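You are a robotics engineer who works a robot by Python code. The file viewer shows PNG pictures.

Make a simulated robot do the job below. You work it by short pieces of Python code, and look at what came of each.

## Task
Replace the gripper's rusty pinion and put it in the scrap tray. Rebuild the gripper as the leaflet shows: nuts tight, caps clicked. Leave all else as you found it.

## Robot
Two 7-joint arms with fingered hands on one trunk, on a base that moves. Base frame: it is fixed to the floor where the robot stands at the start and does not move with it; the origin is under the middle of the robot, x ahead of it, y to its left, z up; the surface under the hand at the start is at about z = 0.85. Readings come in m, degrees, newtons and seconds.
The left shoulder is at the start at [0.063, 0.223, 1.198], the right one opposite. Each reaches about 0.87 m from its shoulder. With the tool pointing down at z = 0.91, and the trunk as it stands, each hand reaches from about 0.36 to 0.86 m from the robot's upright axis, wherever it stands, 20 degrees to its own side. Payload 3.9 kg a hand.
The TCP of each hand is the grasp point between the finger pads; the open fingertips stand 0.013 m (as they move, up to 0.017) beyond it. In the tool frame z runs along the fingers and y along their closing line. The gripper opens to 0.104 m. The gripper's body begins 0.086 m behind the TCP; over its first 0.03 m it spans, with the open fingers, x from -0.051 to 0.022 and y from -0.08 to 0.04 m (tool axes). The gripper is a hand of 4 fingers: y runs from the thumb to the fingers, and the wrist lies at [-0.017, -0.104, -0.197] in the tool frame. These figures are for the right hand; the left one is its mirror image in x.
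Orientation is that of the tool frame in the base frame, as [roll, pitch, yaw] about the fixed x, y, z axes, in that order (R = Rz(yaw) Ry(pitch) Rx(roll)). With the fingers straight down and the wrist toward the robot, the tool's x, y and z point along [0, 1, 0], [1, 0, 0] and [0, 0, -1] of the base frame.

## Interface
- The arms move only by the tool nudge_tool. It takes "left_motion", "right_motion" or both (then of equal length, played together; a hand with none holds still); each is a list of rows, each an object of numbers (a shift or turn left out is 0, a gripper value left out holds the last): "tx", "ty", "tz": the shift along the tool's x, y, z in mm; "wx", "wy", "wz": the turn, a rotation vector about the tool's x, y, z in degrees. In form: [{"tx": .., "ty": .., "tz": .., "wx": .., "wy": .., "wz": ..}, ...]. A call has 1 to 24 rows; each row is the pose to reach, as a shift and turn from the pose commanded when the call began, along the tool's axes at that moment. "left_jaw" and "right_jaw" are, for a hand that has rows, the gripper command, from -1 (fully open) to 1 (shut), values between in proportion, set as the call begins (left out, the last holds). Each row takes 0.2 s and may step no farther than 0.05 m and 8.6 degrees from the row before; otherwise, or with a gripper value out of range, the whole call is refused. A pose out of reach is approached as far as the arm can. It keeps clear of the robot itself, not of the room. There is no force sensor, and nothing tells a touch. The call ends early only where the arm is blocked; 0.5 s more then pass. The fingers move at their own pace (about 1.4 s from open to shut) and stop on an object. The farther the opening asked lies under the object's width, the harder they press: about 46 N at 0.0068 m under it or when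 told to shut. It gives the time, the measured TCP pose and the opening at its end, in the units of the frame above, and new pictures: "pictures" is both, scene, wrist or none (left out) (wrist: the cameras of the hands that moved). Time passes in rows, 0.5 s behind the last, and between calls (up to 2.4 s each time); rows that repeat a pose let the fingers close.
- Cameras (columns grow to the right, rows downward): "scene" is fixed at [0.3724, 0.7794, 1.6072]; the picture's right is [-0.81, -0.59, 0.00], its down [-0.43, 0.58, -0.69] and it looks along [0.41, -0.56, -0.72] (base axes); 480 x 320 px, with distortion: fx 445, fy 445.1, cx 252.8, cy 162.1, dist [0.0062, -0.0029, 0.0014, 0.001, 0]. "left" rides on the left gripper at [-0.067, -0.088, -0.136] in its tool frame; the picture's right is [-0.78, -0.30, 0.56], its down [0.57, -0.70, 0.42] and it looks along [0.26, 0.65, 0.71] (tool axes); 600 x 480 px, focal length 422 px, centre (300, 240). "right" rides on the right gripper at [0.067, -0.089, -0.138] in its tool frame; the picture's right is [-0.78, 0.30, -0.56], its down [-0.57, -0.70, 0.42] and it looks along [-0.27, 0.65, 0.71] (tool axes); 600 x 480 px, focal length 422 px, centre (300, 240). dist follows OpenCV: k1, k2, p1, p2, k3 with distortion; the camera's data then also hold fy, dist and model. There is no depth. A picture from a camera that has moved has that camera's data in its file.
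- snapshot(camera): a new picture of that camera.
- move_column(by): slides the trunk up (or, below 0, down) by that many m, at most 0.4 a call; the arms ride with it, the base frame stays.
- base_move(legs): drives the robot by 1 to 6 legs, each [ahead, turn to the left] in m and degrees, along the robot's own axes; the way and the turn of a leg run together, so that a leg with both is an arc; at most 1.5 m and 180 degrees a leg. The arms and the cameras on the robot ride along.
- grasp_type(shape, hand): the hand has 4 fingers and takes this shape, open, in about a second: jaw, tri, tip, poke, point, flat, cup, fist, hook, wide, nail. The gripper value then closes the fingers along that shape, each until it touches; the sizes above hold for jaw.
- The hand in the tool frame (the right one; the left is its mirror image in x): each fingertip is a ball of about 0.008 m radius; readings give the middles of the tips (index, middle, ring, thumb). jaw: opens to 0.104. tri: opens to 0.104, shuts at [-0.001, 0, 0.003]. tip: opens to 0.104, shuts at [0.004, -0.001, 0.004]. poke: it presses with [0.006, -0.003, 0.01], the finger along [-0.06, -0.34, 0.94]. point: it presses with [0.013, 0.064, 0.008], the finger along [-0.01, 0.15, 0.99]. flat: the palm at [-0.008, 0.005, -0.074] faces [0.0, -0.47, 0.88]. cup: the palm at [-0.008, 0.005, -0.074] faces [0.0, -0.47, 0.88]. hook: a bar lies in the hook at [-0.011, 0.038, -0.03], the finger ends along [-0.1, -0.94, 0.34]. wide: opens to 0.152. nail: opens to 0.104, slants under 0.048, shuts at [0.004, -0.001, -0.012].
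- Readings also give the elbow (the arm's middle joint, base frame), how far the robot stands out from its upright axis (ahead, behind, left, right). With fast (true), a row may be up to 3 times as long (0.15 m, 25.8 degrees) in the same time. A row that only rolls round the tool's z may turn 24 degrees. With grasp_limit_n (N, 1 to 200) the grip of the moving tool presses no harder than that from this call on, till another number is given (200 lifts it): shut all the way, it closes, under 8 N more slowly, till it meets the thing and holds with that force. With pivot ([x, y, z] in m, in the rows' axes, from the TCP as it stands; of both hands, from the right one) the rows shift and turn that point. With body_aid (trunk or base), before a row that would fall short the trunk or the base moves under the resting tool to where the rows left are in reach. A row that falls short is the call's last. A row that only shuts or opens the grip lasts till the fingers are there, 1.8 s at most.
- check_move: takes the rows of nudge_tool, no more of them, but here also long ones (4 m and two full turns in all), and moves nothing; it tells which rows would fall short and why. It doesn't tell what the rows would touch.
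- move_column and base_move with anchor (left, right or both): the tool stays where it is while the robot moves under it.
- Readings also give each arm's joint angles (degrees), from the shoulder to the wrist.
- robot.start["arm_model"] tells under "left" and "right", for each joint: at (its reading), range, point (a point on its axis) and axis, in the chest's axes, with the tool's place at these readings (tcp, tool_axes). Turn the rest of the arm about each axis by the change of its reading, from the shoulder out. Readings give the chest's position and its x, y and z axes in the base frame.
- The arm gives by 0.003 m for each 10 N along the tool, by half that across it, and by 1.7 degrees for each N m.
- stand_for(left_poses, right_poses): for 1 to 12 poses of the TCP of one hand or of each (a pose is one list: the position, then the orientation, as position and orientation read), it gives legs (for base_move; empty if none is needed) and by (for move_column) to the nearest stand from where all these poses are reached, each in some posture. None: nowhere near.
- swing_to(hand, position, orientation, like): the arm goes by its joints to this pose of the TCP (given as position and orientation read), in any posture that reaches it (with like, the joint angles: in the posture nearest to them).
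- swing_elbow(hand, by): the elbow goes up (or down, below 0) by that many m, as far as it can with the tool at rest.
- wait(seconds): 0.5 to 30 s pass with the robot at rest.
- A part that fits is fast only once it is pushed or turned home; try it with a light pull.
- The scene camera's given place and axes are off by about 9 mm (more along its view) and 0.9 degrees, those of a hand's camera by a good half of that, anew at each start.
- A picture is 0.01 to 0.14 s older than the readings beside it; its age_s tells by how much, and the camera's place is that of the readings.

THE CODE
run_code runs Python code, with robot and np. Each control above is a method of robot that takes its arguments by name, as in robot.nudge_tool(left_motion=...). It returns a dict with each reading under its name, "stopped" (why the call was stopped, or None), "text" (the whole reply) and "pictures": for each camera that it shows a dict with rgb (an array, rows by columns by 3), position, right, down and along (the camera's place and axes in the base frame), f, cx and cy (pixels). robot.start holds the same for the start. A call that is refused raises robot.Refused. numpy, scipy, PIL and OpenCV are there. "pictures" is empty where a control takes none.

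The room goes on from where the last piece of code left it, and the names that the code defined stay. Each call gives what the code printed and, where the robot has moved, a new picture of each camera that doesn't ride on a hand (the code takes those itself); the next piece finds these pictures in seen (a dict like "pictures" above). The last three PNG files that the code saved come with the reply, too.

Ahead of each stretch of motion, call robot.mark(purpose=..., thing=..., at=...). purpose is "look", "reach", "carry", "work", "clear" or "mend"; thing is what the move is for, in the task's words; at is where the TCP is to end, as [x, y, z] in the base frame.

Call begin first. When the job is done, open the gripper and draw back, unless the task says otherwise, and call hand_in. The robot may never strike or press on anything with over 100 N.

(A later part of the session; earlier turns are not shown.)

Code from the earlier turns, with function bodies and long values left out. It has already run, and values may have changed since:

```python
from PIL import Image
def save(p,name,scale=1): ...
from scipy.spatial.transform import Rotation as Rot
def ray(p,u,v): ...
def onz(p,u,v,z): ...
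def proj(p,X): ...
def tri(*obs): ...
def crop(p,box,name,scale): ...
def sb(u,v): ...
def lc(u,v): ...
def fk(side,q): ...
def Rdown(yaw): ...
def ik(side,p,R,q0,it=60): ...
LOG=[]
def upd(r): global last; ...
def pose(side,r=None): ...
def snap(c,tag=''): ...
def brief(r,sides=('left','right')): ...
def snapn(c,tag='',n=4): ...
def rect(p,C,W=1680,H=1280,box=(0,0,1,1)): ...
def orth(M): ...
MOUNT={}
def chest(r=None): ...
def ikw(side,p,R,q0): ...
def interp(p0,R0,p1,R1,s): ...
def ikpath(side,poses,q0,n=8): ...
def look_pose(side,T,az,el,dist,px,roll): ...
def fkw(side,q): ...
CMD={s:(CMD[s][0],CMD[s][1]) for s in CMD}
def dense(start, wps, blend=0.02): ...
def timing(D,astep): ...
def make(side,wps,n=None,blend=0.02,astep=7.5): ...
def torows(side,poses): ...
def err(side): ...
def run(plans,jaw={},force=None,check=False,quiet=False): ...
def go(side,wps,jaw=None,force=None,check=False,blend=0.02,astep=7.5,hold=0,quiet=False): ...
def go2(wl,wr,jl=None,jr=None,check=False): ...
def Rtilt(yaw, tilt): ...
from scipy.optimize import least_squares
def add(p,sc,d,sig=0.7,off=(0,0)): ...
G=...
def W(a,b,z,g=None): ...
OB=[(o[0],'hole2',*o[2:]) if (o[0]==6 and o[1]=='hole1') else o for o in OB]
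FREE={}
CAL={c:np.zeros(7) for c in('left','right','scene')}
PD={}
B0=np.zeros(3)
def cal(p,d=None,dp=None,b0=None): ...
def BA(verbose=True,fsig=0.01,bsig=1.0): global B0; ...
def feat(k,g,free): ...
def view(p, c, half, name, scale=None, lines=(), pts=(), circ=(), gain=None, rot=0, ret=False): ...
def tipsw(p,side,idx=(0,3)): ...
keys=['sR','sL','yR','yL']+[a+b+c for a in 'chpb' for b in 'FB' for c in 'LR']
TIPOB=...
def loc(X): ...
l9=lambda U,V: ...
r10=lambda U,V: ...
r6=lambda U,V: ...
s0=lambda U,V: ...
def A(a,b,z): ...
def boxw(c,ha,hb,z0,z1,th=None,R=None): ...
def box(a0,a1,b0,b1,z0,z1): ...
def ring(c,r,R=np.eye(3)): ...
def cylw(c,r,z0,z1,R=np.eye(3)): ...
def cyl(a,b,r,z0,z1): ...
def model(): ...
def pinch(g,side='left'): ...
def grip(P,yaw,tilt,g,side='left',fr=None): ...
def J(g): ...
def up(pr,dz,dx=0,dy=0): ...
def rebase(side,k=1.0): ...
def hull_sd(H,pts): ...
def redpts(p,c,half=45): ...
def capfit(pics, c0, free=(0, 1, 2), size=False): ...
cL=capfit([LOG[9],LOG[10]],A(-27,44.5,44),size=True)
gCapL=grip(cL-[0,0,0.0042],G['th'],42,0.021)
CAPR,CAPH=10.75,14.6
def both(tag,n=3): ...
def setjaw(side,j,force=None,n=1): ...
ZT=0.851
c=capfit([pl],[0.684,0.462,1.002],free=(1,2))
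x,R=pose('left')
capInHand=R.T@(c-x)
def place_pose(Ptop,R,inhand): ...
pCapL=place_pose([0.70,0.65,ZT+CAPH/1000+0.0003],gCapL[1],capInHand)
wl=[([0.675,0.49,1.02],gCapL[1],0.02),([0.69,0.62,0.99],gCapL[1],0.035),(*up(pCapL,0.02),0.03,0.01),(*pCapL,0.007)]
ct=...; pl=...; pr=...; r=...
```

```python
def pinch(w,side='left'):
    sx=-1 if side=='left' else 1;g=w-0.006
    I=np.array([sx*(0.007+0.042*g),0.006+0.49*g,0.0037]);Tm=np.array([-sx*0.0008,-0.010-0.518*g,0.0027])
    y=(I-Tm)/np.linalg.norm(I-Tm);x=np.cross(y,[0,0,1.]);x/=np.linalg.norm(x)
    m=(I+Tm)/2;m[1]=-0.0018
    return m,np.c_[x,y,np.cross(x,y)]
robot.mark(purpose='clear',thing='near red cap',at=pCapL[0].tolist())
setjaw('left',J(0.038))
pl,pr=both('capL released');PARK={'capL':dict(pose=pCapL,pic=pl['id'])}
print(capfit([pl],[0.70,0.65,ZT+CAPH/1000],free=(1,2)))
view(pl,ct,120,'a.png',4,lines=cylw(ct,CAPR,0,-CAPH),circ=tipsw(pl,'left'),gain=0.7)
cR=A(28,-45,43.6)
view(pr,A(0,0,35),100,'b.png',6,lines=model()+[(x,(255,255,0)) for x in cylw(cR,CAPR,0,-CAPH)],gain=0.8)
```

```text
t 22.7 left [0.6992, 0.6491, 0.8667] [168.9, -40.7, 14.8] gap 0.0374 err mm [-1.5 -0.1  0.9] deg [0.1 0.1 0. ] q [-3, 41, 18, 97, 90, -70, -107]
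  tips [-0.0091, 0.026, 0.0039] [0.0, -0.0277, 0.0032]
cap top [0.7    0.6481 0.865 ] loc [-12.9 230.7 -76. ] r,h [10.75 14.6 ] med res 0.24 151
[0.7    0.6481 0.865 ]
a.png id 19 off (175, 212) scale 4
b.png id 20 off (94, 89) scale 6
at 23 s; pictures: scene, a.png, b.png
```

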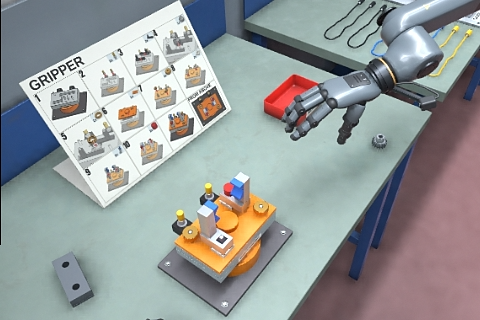

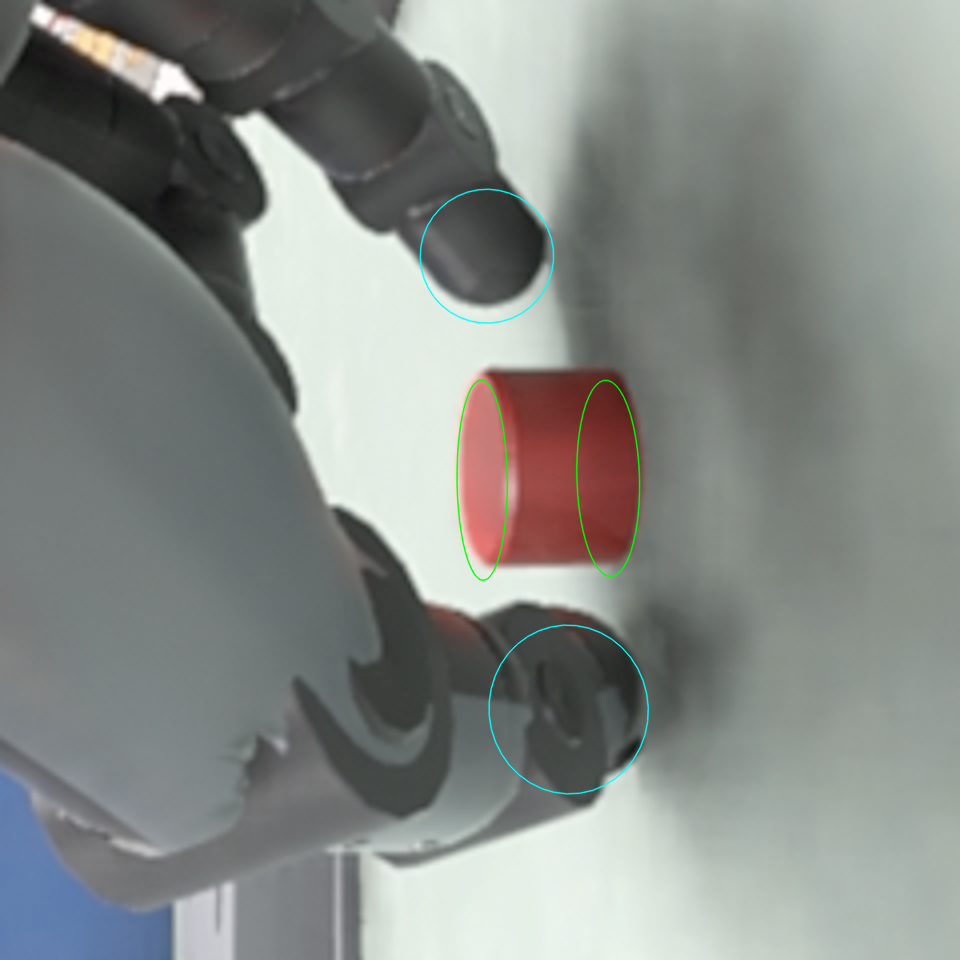

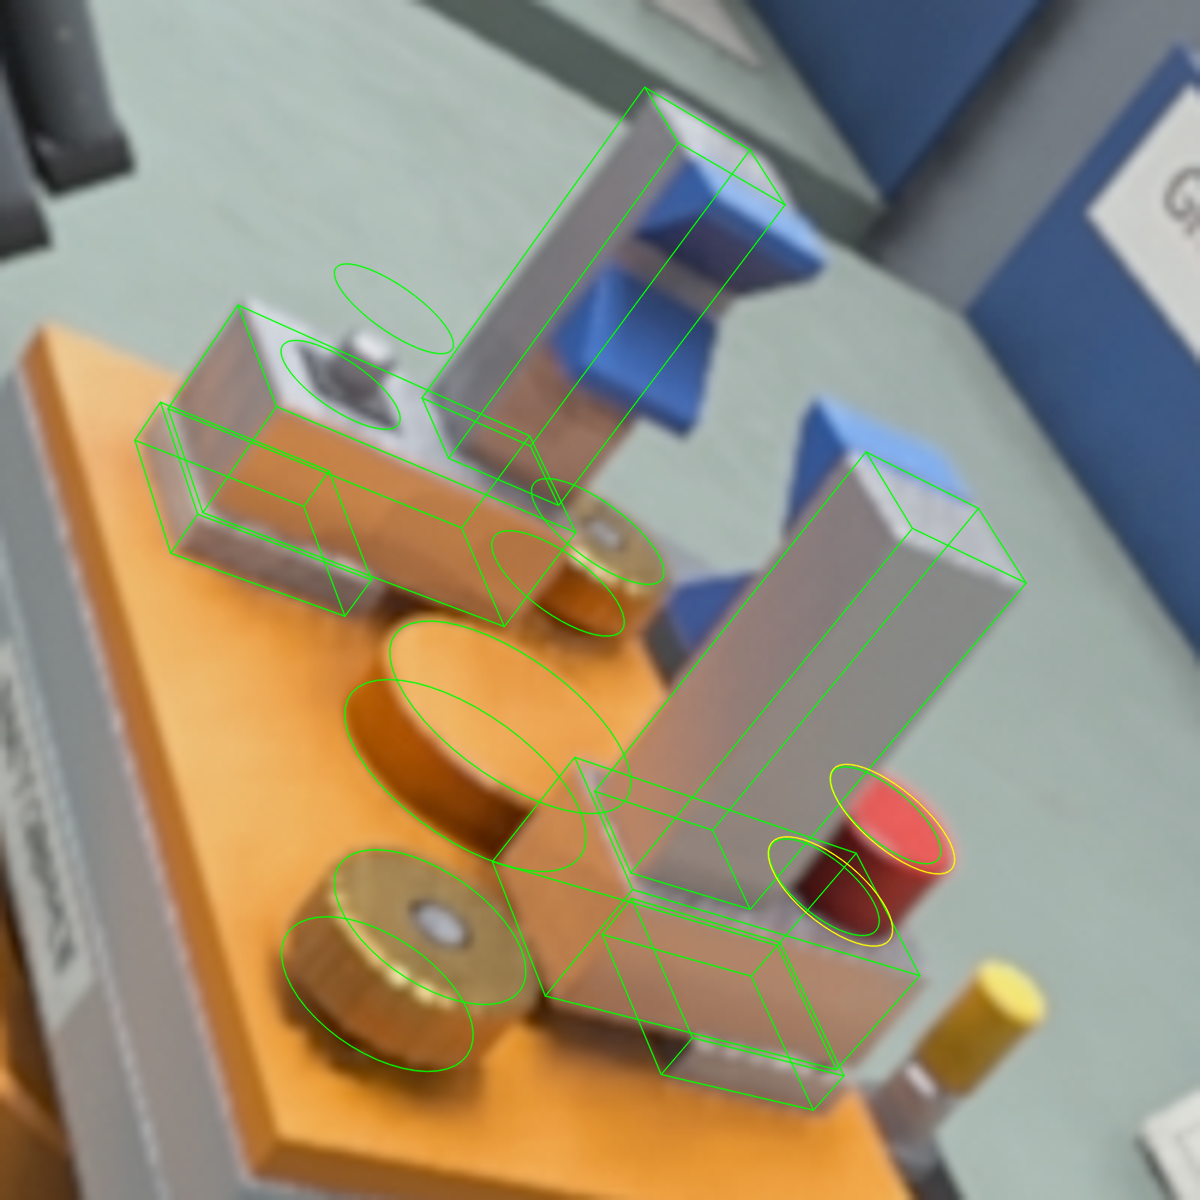

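```python
ZT=0.8505
cR=A(28,-44.2,43.6)
gCapR=grip(cR-[0,0,0.0048],-15,-3,0.021);print(gCapR[0],Rot.from_matrix(gCapR[1]).as_euler('xyz',degrees=True))
wl=[(*up(CMD['left'],0.04),0.025,0.02),([0.70,0.58,1.065],interp(*CMD['left'],*gCapR,0.55)[1],0.04,0.07),(*up(gCapR,0.082,0.002),0.04,0.035),(*up(gCapR,0.025),0.025,0.005),(*gCapR,0.01)]
r=go('left',wl,check=True)
ps=make('left',wl);print(np.array([p for p,_ in ps]))
```

```text
[0.7417 0.3711 0.9829] [179.0703   3.36     0.1762]
[17] every row is in reach
left fingertips at the last pose, as now bent (base frame): [[0.731, 0.344, 0.981], [0.754, 0.374, 1.03], [0.774, 0.378, 1.037], [0.74, 0.398, 0.98]]
[[0.7007 0.6492 0.8777]
 [0.7007 0.6472 0.9053]
 [0.7006 0.6361 0.936 ]
 [0.7004 0.6209 0.9708]
 [0.7003 0.6057 1.0055]
 [0.7018 0.5845 1.0367]
 [0.7063 0.5535 1.0575]
 [0.7132 0.5171 1.0648]
 [0.7209 0.48   1.0649]
 [0.7287 0.4429 1.0649]
 [0.7365 0.4058 1.0649]
 [0.7422 0.377  1.0568]
 [0.7425 0.3711 1.03  ]
 [0.7418 0.3711 1.0087]
 [0.7417 0.3711 0.9971]
 [0.7417 0.3711 0.9876]
 [0.7417 0.3711 0.9829]]
at 23 s; pictures: scene
```

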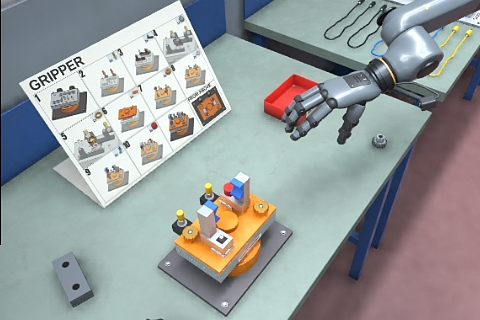

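```python
gCapR=grip(cR-[0,0,0.0048],-12,-3,0.021)
wl=[(*up(CMD['left'],0.04),0.025,0.02),([0.70,0.58,1.065],interp(*CMD['left'],*gCapR,0.55)[1],0.04,0.07),(*up(gCapR,0.082,0.002),0.04,0.035),(*up(gCapR,0.025),0.025,0.005),(*gCapR,0.01)]
robot.mark(purpose='reach',thing='far red cap',at=gCapR[0].tolist())
go('left',wl)
pl,pr=both('capR open')
print([t[0] for t in tipsw(pl,'left')],'cap',capfit([pl],cR,free=(0,1)))
view(pl,cR,130,'a.png',4,lines=cylw(cR,CAPR,0,-CAPH),circ=tipsw(pl,'left'),gain=0.7)
view(pr,cR+[0,0,0.02],110,'b.png',5,lines=cylw(cR,CAPR,0,-CAPH),circ=tipsw(pr,'left'),gain=0.7)
```

```text
t 26.5 left [0.7427, 0.3708, 0.9816] [179.0, 3.3, 3.2] gap 0.0377 err mm [ 0.9 -0.5 -1.3] deg [-0.1 -0.1  0. ] q [45, 42, -23, 91, 90, -92, -45]
cap top [0.7385 0.3704 0.9846] loc [ 28.4 -46.6  43.6] r,h [10.75 14.6 ] med res 0.47 241
[array([0.7349, 0.3443, 0.9787]), array([0.7409, 0.3984, 0.9779])] cap [0.7385 0.3704 0.9846]
a.png id 21 off (168, 196) scale 4
b.png id 22 off (147, 98) scale 5
at 26 s; pictures: scene, a.png, b.png
```

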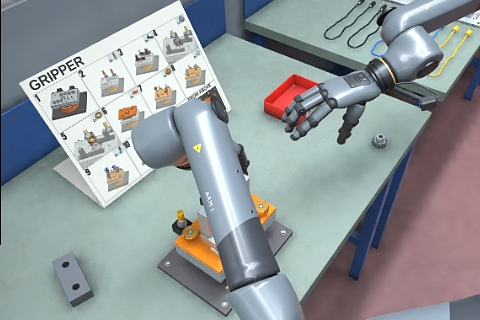

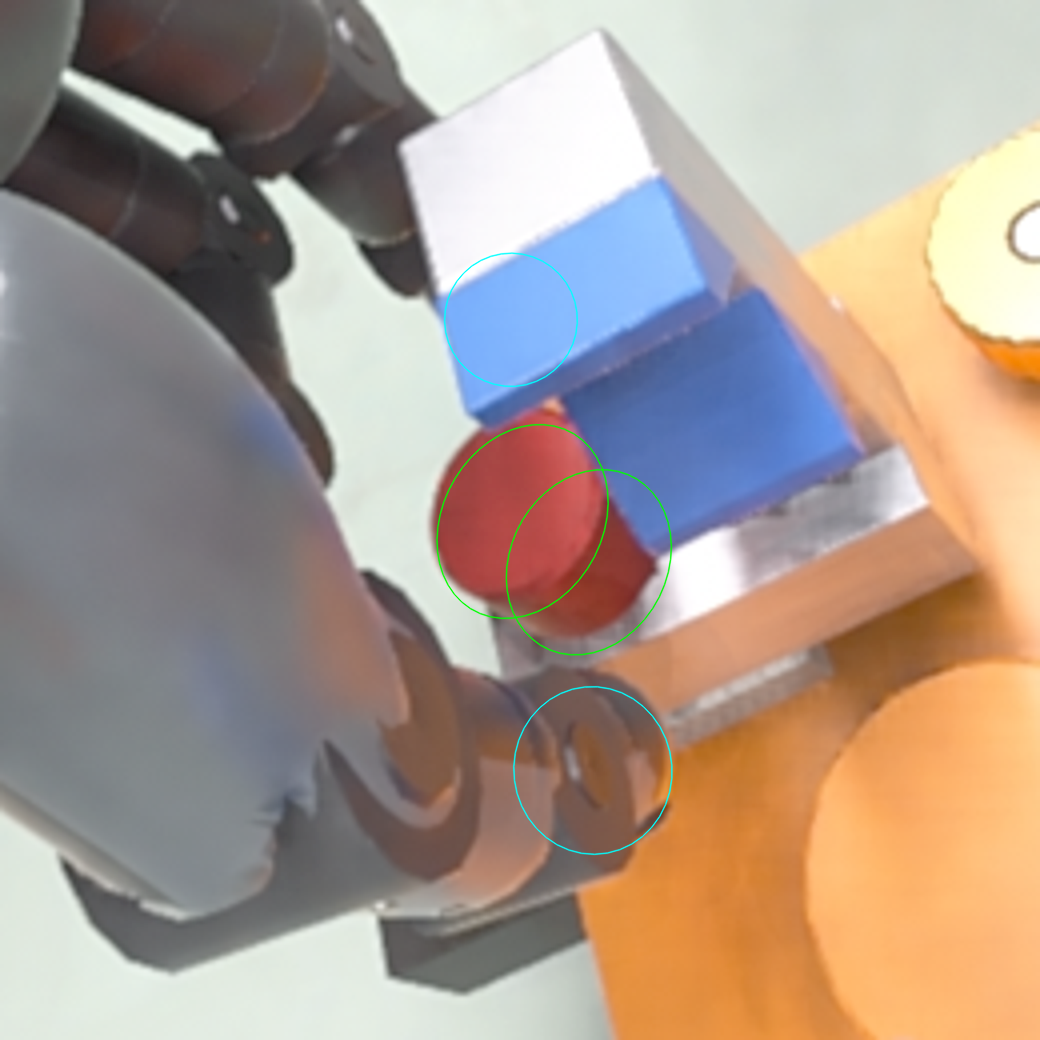

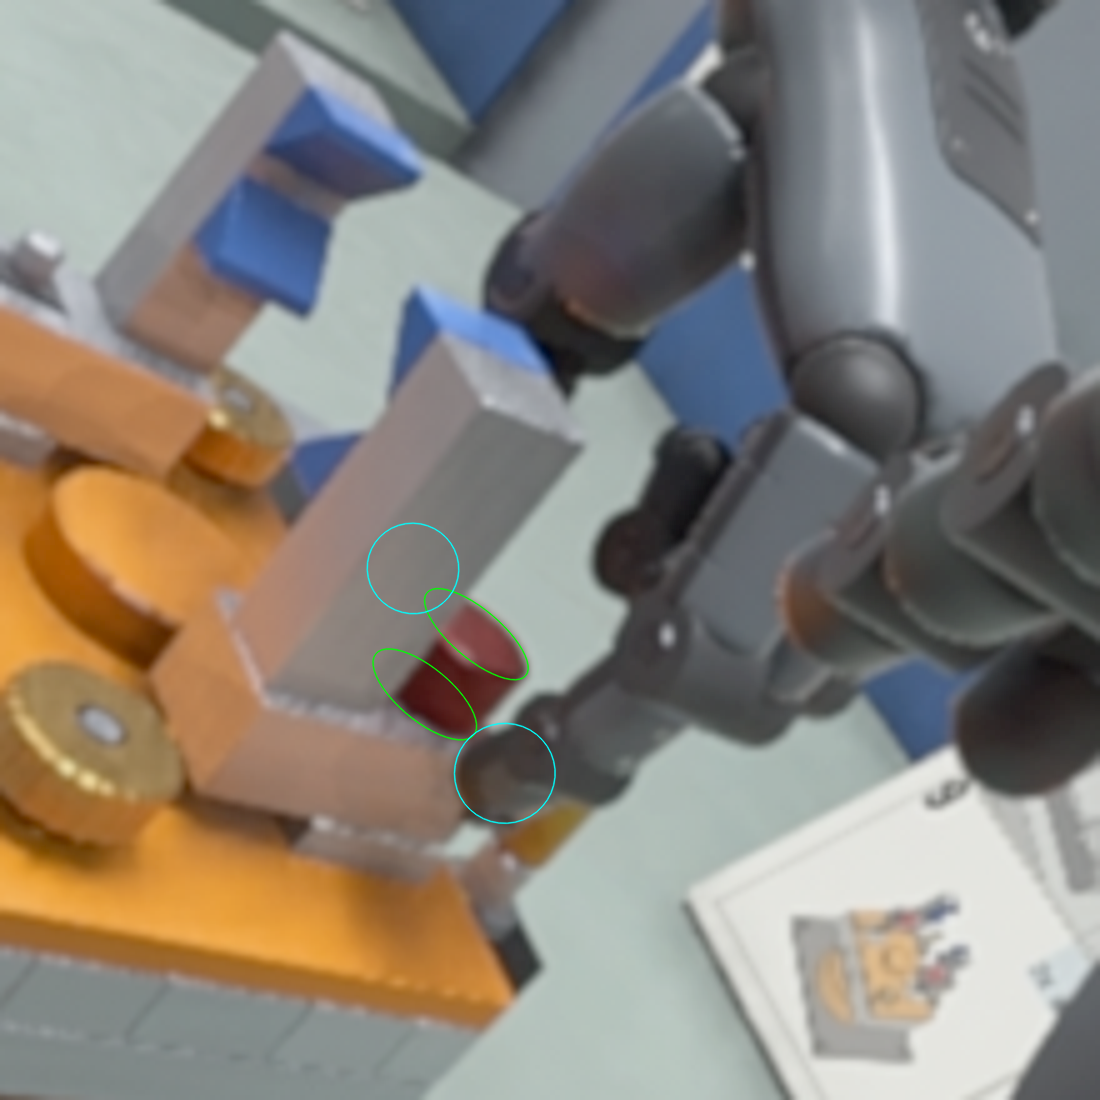

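```python
def housing(): return box(-G['ca']*1e3,G['ca']*1e3,-G['cb']*1e3,G['cb']*1e3,-5,0)
pts=[feat(k,G,FREE) for k in keys]
view(LOG[21],(400,240),(200,240),'a.png',3,lines=housing()+model(),pts=pts)
view(LOG[11],(420,240),(180,240),'b.png',3,lines=housing(),pts=pts)
```

```text
a.png id 21 off (200, 0) scale 3
b.png id 11 off (240, 0) scale 3
at 26 s; pictures: a.png, b.png
```

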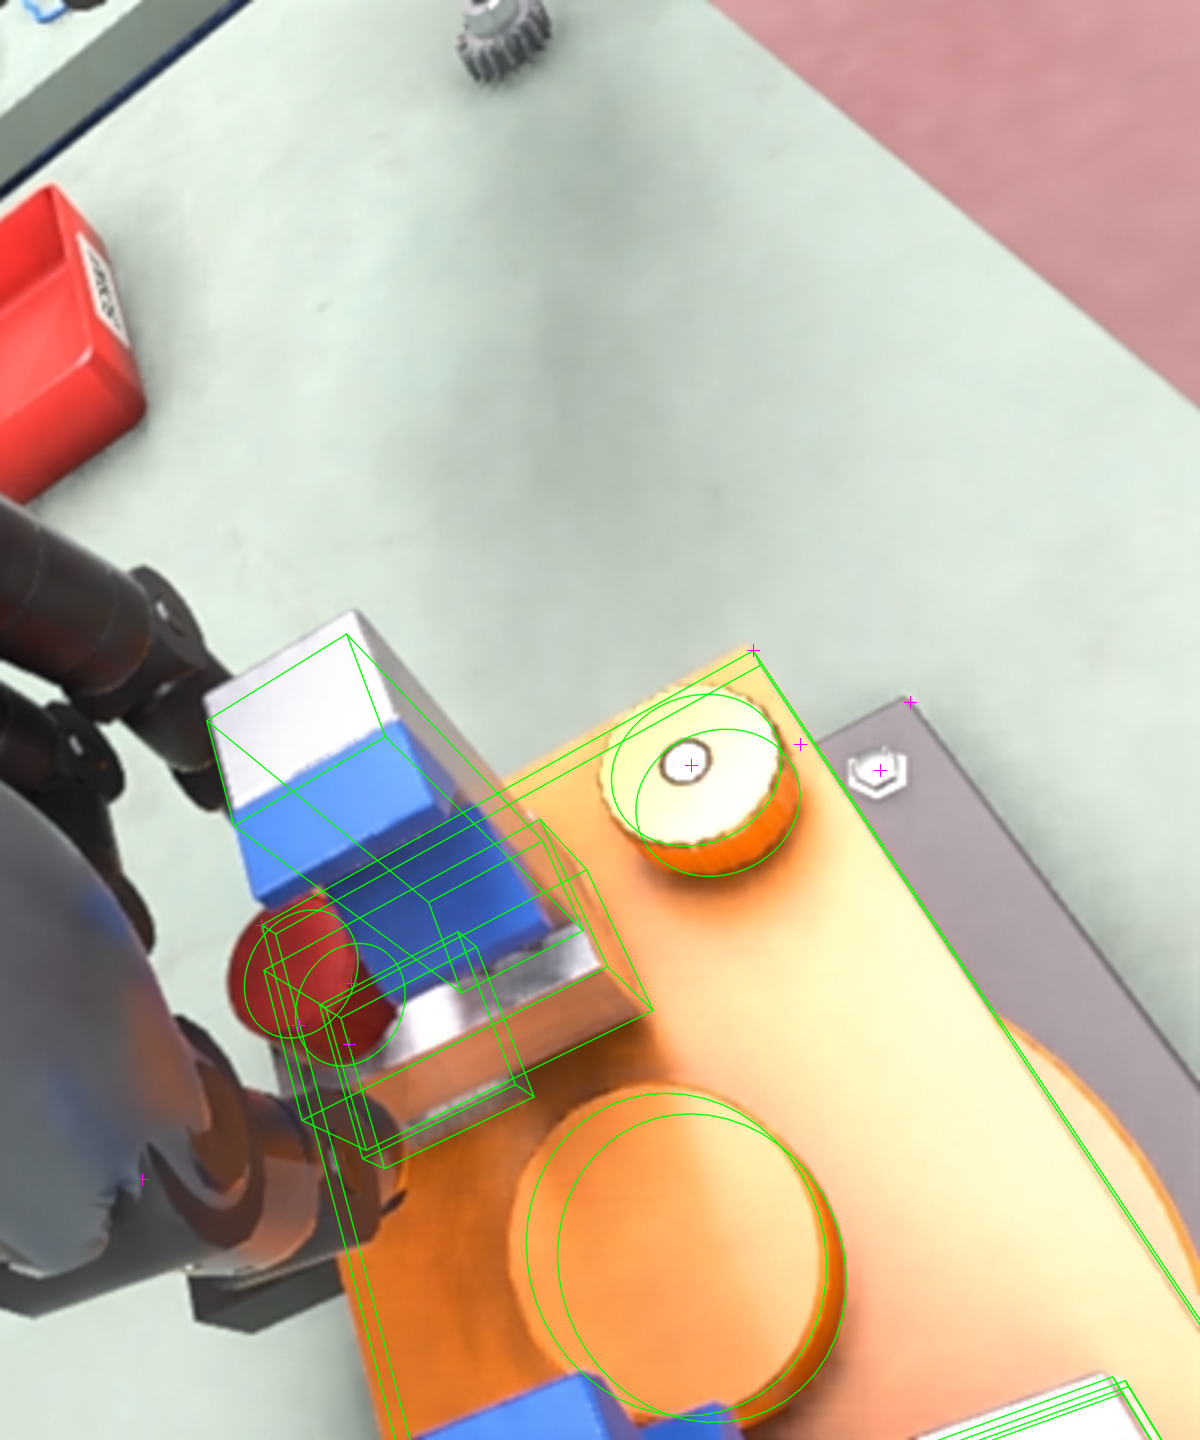

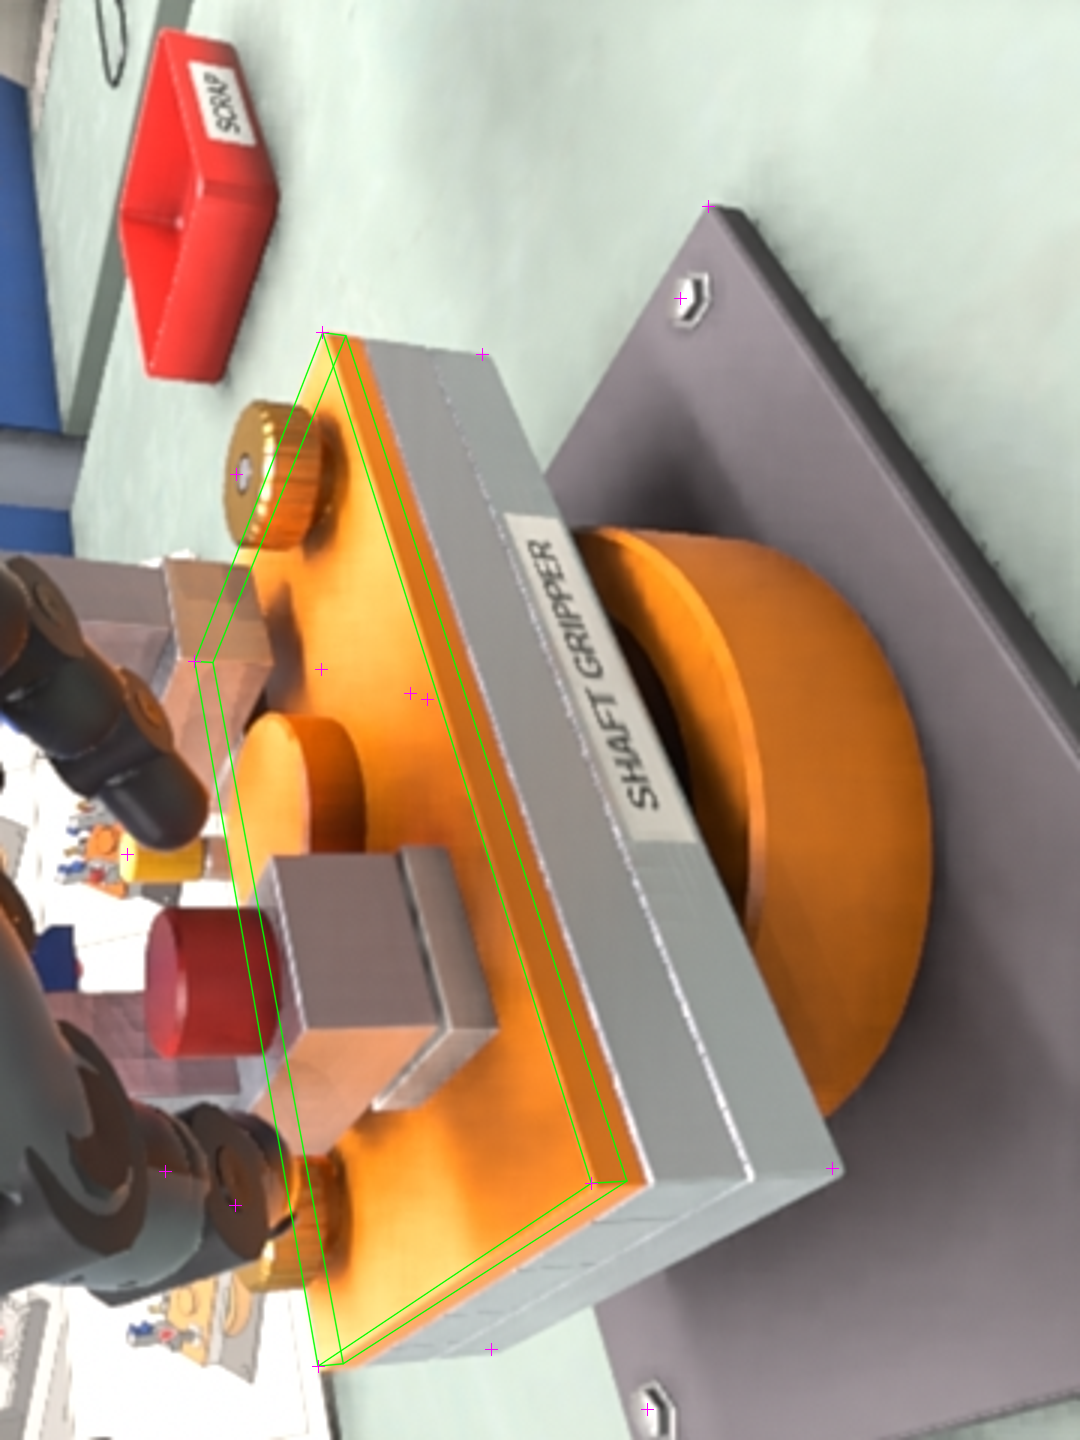

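```python
add(LOG[21],3,dict(sR=(685,762),cFR=(750,644),pFR=(906,697),bFR=(878,768)),0.5,(200,0))
add(LOG[11],3,dict(sR=(244,474),cFR=(328,332),hFR=(491,355),cFL=(606,1184),hFL=(844,1169),pFR=(714,205),bFR=(686,298),bBL=(653,1408)),0.7,(240,0))
import inspect
PSIG=np.r_[[0.0008]*3,[0.0015]*3]
def BA(verbose=True,fsig=1e-4,bsig=1.0):
    global B0
    names=sorted({o[1] for o in OB if len(o[1])>3})
    for k in names:
        if k not in FREE: FREE[k]=tri(*[(cal(LOG[o[0]]),o[2],o[3]) for o in OB if o[1]==k])[0]
    ids=sorted({o[0] for o in OB if LOG[o[0]]['cam']!='scene'});gk=list(G)
    x0=np.r_[[G[k] for k in gk],np.concatenate([CAL[c] for c in CAL]),np.concatenate([FREE[k] for k in names]),np.concatenate([PD.get(i,np.zeros(6)) for i in ids]),B0]
    def un(x):
        g=dict(zip(gk,x));i=len(gk);C={c:x[i+7*j:i+7*j+7] for j,c in enumerate(CAL)};i+=21
        fr={k:x[i+3*j:i+3*j+3] for j,k in enumerate(names)};i+=3*len(names)
        pd={k:x[i+6*j:i+6*j+6] for j,k in enumerate(ids)};return g,C,fr,pd,x[-3:]
    allids={o[0] for o in OB}|{o[0] for o in TIPOB}
    def res(x):
        g,C,fr,pd,b0=un(x);cams={i:cal(LOG[i],C[LOG[i]['cam']],pd.get(i,np.zeros(6)),b0) for i in allids};out=[]
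        for i,k,u,v,s in OB: out+=list((proj(cams[i],feat(k,g,fr))-[u,v])/s)
        for i,side,f,u,v,s in TIPOB:
            p=LOG[i];x_,R_=p['poses'][side];cm=cal(p,C[p['cam']],np.zeros(6),np.zeros(3)) if p['cam']==side else cams[i]
            out+=list((proj(cm,x_+R_@p['tips'][side][f])-[u,v])/s)
        for c in C: out+=list(C[c]/(np.r_[[0.007]*3,[0.012]*3,fsig] if c=='scene' else np.r_[[0.006]*3,[0.007]*3,fsig]))
        for k in pd: out+=list(pd[k]/PSIG)
        out+=list(b0/np.array([0.01,0.01,0.015])/bsig)
        return np.array(out)
    s=least_squares(res,x0,loss='soft_l1',f_scale=2,x_scale='jac');g,C,fr,pd,B0=un(s.x)
    G.update(g);CAL.update(C);FREE.update(fr);PD.update(pd)
    if verbose:
        cov=np.linalg.inv(s.jac.T@s.jac);sd=np.sqrt(np.diag(cov))
        print({k:round(float(v),4) for k,v in G.items()});print('sd x y th z',sd[:4],'B0',B0,'cost',s.cost)
        for j,c in enumerate(CAL): print(c,(CAL[c][:3]*1000).round(1),np.degrees(CAL[c][3:6]).round(2),'f',CAL[c][6].round(4),'sd',(sd[len(gk)+7*j:len(gk)+7*j+7]*1000).round(1))
        rr=s.fun[:2*len(OB)].reshape(-1,2);print('rms',np.sqrt((rr**2).mean()))
        for o,e in zip(OB,rr):
            if np.linalg.norm(e)>2: print(o[:2],LOG[o[0]]['cam'],(e*o[4]).round(1))
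        print('tips',s.fun[2*len(OB):2*len(OB)+2*len(TIPOB)].round(1))
        for i in ids:
            p=LOG[i];print('  pd',i,p['cam'],(np.c_[p['right'],p['down'],p['along']]@PD[i][:3]*1000).round(1),np.degrees(PD[i][3:]).round(2))
BA()
for p in LOG[9:]:
    if p['cam']!='scene':
        x,R=p['poses'][p['cam']];print(p['id'],p['cam'],p['tag'],R.T@(p['position']-x),np.degrees(Rot.from_matrix(MOUNT[p['cam']][1].T@R.T@orth(np.c_[p['right'],p['down'],p['along']])).as_rotvec()).round(2),p['position'],x)
print(capfit([LOG[21]],cR,free=(0,1)),capfit([LOG[9],LOG[11]],cL,size=True))
```

```text
{'x': 0.711, 'y': 0.4171, 'th': -0.6198, 'zc': 0.9407, 'ca': 0.0519, 'cb': 0.0846, 'zh': 0.9049, 'pa': 0.084, 'pb': 0.1087, 'zp': 0.8569, 'ba': 0.07, 'bb': 0.0948, 'zb': 0.8607, 'sa': 0.0337, 'sb': 0.06, 'zs': 0.9577, 'ya': 0.0764, 'yb': 0.0399, 'zy': 0.9584, 'px': 0.7157, 'py': 0.4171, 'pth': -0.6092}
sd x y th z [0.0007 0.0007 0.1538 0.0007] B0 [0.0019 0.0001 0.0006] cost 38.09485951077607
left [  1.7  -3.8 -15. ] [-0.12  0.12  0.04] f -0.0 sd [0.9 0.9 1.  2.4 2.1 1.9 0.1]
right [-0.4  0.6 -2.1] [-0.03  0.07  0.05] f -0.0 sd [1.2 1.1 1.2 2.7 2.8 2.1 0.1]
scene [-11.8  -8.8   5.3] [0.04 0.   0.63] f 0.0 sd [3.6 3.2 3.  3.7 4.3 2.9 0.1]
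rms 0.573332479070123
(6, 'pFR') right [1.2 1.9]
tips [ 0.1  0.7 -0.2  0.1 -0.3 -0.7  0.1  0.2]
  pd 1 left [0.1 0.2 0.5] [ 0.03 -0.07  0.  ]
  pd 2 right [-0.1 -0.2 -0.3] [-0.02 -0.   -0.01]
  pd 4 left [ 0.1 -0.1 -0.1] [-0.01  0.03  0.02]
  pd 6 right [0.4 0.2 0.3] [-0.01  0.03  0.01]
  pd 9 left [-0.5  0.1 -0.3] [ 0.01  0.02 -0.03]
  pd 10 right [-0.2 -0.3 -0.1] [ 0.02 -0.03  0.01]
  pd 11 left [ 0.1 -0.3  0.9] [0.01 0.   0.01]
  pd 21 left [-0.4  0.4 -0.6] [-0.02  0.02  0.01]
9 left precapL [-0.0662 -0.0854 -0.1366] [-0.17 -0.05  0.09] [0.5038 0.5546 1.1184] [0.6364 0.4694 1.0442]
10 right precapL [ 0.0674 -0.0887 -0.1376] [-0.04  0.05 -0.05] [0.5069 0.1381 1.1226] [0.646  0.2139 1.0436]
11 left capL open [-0.0664 -0.087  -0.1352] [ 0.08 -0.09  0.1 ] [0.5349 0.5377 1.0313] [0.685  0.4623 0.986 ]
12 right capL open [ 0.0676 -0.0885 -0.1376] [-0.17  0.08  0.05] [0.5066 0.1384 1.1228] [0.6456 0.2142 1.0437]
13 left capL closed [-0.066  -0.0869 -0.1355] [ 0.06  0.08 -0.11] [0.5352 0.5379 1.0311] [0.6852 0.4624 0.9858]
14 right capL closed [ 0.0674 -0.0887 -0.1376] [-0.04  0.05  0.05] [0.5069 0.1385 1.1228] [0.6459 0.2143 1.0435]
15 left capL pulled [-0.0671 -0.0864 -0.1368] [-0.   -0.12  0.13] [0.533  0.5364 1.0483] [0.6847 0.4615 1.0029]
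16 right capL pulled [ 0.0674 -0.0888 -0.1376] [-0.03  0.02  0.13] [0.5066 0.1384 1.1228] [0.6457 0.2141 1.0437]
17 left capL down [-0.0661 -0.0859 -0.1362] [-0.02 -0.12  0.06] [0.5485 0.7237 0.9125] [0.699  0.6492 0.8668]
18 right capL down [ 0.0673 -0.0888 -0.1376] [-0.03  0.02  0.13] [0.5066 0.1384 1.1228] [0.6457 0.2142 1.0437]
19 left capL released [-0.0661 -0.086  -0.1362] [-0.02 -0.12  0.05] [0.5487 0.7237 0.9124] [0.6992 0.6491 0.8667]
20 right capL released [ 0.0673 -0.0888 -0.1376] [-0.03  0.02  0.13] [0.5066 0.1384 1.1228] [0.6457 0.2142 1.0437]
21 left capR open [-0.0664 -0.0863 -0.1371] [-0.1   0.09  0.1 ] [0.6794 0.4561 1.1208] [0.7427 0.3708 0.9816]
22 right capR open [ 0.0673 -0.0887 -0.1375] [-0.02  0.02  0.14] [0.5067 0.1383 1.1228] [0.6457 0.214  1.0437]
cap top [0.7382 0.3714 0.9846] loc [ 27.8 -45.4  43.9] r,h [10.75 14.6 ] med res 0.45 241
cap top [0.6855 0.4623 0.9853] loc [-25.9  44.8  44.6] r,h [10.81 14.66] med res 0.32 567
[0.7382 0.3714 0.9846] [0.6855 0.4623 0.9853]
at 26 s; pictures: none, as the robot has not moved
```

```python
_snap=snap
def snap(c,tag=''):
    p=_snap(c,tag);p['cmd']=dict(CMD);return p
robot.mark(purpose='work',thing='far red cap',at=up(gCapR,0.018)[0].tolist())
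gCapR=up(gCapR,0.001)
r=go('left',[(*gCapR,0.002)],jaw=1,force=25,hold=4);print(r['left_fingertips'])
if 0.010<r['left_finger_gap']<0.021:
    r=go('left',[(*up(gCapR,0.018),0.0035)]);print(r['left_fingertips'])
pl,pr=both('capR pulled');c=cR+[0,-0.001,0.018]
view(pl,c,110,'a.png',5,lines=cylw(c,CAPR,0,-CAPH),circ=tipsw(pl,'left'),gain=0.7)
view(pr,c,70,'b.png',7,lines=cylw(c,CAPR,0,-CAPH),circ=tipsw(pr,'left'),gain=0.7)
```

```text
t 28.6 left [0.7409, 0.3698, 0.9834] [179.2, 3.4, 3.3] gap 0.0143 err mm [-0.9 -1.5 -0.5] deg [0.1 0.  0.1] q [45, 42, -23, 91, 90, -92, -45]
[[-0.0079, 0.0121, 0.0042], [0.0107, -0.0038, -0.0547], [0.0305, -0.0063, -0.0629], [0.0033, -0.017, 0.002]]
t 31.0 left [0.7398, 0.3717, 1.0016] [179.2, 3.3, 3.3] gap 0.0142 err mm [-2.   0.4 -0.3] deg [ 0.1 -0.1  0.1] q [47, 43, -22, 92, 91, -94, -43]
[[-0.0079, 0.0121, 0.0042], [0.0112, -0.0029, -0.0575], [0.0301, -0.004, -0.0648], [-0.0007, -0.0181, 0.0016]]
a.png id 23 off (187, 215) scale 5
b.png id 24 off (185, 140) scale 7
at 31 s; pictures: scene, a.png, b.png
```

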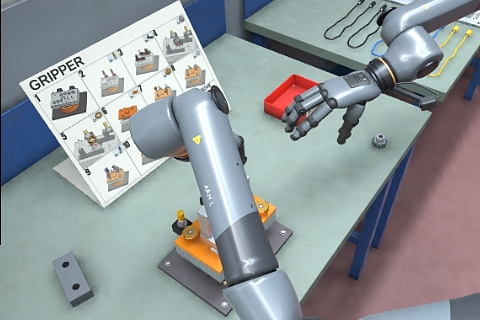

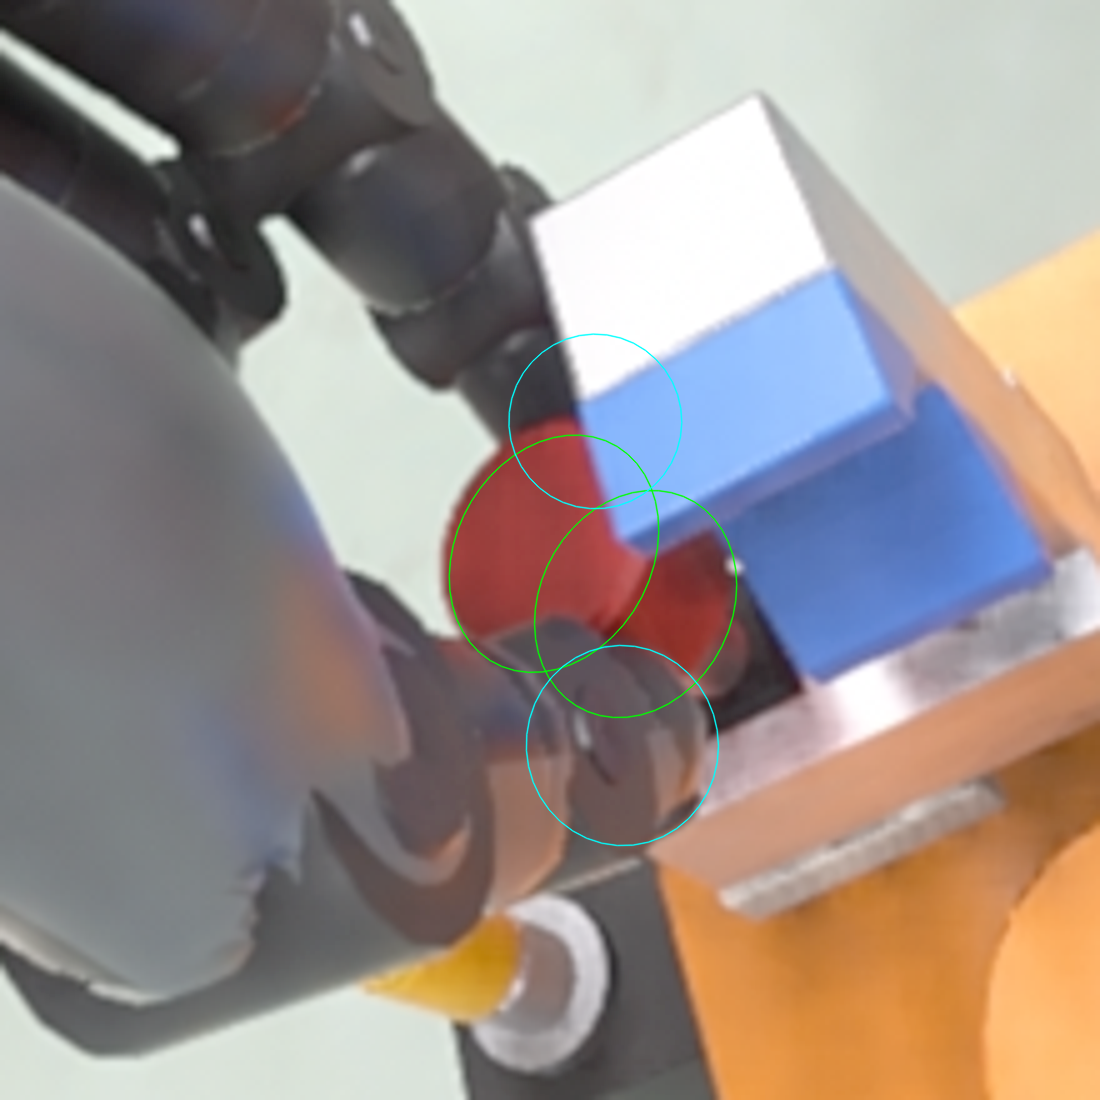

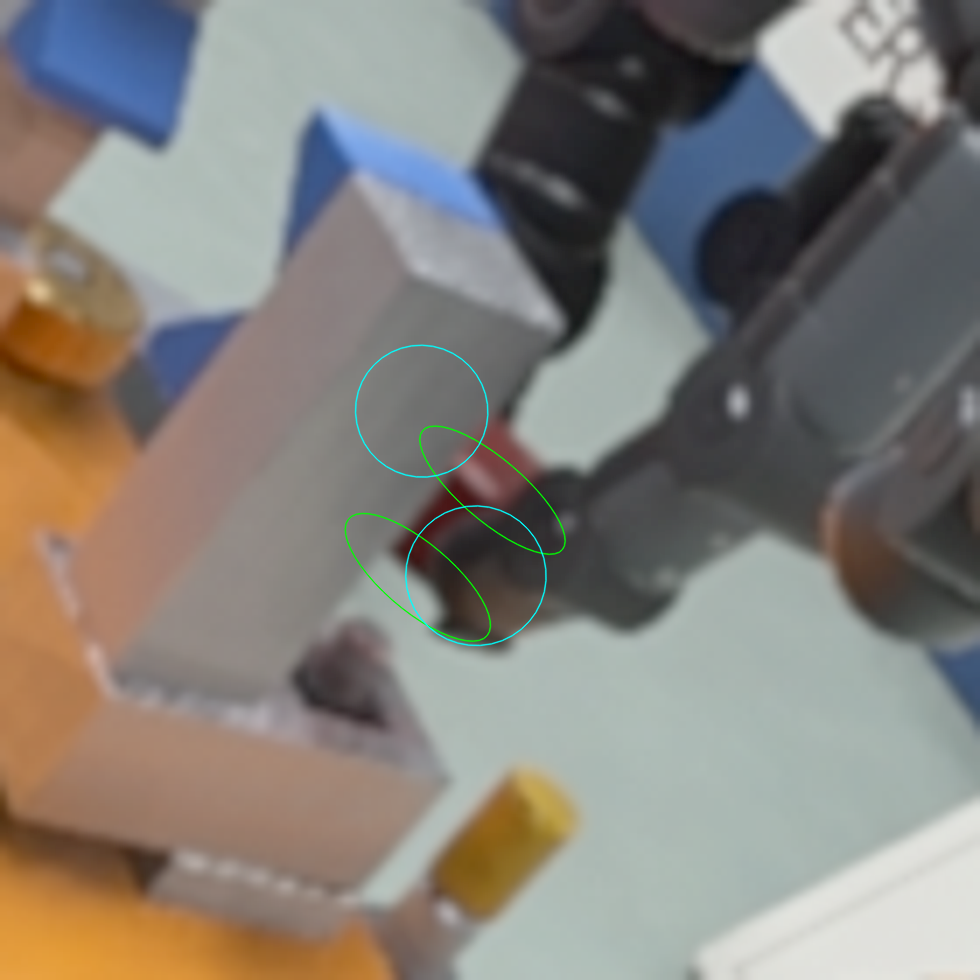

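```python
pCapR=(np.array([0.77,0.587,ZT+0.0142]),gCapR[1]);Rr=gCapR[1]
wl=[([0.755,0.373,1.035],Rr,0.015,0.015),([0.765,0.57,1.02],Rr,0.04,0.04),(*up(pCapR,0.02),0.03,0.01),(*pCapR,0.007)]
r=go('left',wl,check=True)
if 'every row is in reach' in r['text']:
    robot.mark(purpose='carry',thing='far red cap',at=pCapR[0].tolist())
    r=go('left',wl);print(r['left_fingertips'])
    p0=snapn('left','capR down',2)
    robot.mark(purpose='clear',thing='far red cap',at=pCapR[0].tolist())
    setjaw('left',J(0.038))
    pl,pr=both('capR released');PARK['capR']=dict(pose=pCapR,pic=pl['id'])
    ct=capfit([pl],[0.766,0.588,ZT+CAPH/1000],free=(0,1));PARK['capR']['top']=ct
    Image.fromarray(np.hstack([view(p,ct,90,'',4,lines=cylw(ct,CAPR,0,-CAPH),circ=tipsw(p,'left'),gain=0.7,ret=True) for p in(p0,pl)])).save('a.png')
    view(pr,A(0,0,35),100,'b.png',6,lines=model(),gain=0.8)
```

```text
[15] every row is in reach
left fingertips at the last pose, as now bent (base frame): [[0.761, 0.574, 0.862], [0.783, 0.591, 0.923], [0.802, 0.593, 0.928], [0.767, 0.604, 0.863]]
t 34.4 left [0.7669, 0.5857, 0.8642] [179.2, 3.3, 3.3] gap 0.0142 err mm [-3.1 -1.3 -0.5] deg [ 0.1 -0.1  0.1] q [48, 44, -20, 48, 87, -96, -86]
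[[-0.0079, 0.0121, 0.0042], [0.0112, -0.0029, -0.0575], [0.0301, -0.004, -0.0648], [-0.0007, -0.0181, 0.0016]]
t 35.8 left [0.7672, 0.5854, 0.8645] [179.2, 3.3, 3.2] gap 0.0386 err mm [-2.8 -1.6 -0.2] deg [ 0.1 -0.1  0. ] q [48, 44, -20, 48, 87, -96, -86]
  tips [-0.0084, 0.0263, 0.0034] [0.0003, -0.0278, 0.0018]
cap top [0.7638 0.5887 0.8651] loc [ 51.  172.1 -75.6] r,h [10.75 14.6 ] med res 0.42 188
 id 25 off (210, 233) scale 4
 id 26 off (211, 234) scale 4
b.png id 27 off (94, 90) scale 6
at 36 s; pictures: scene, a.png, b.png
```

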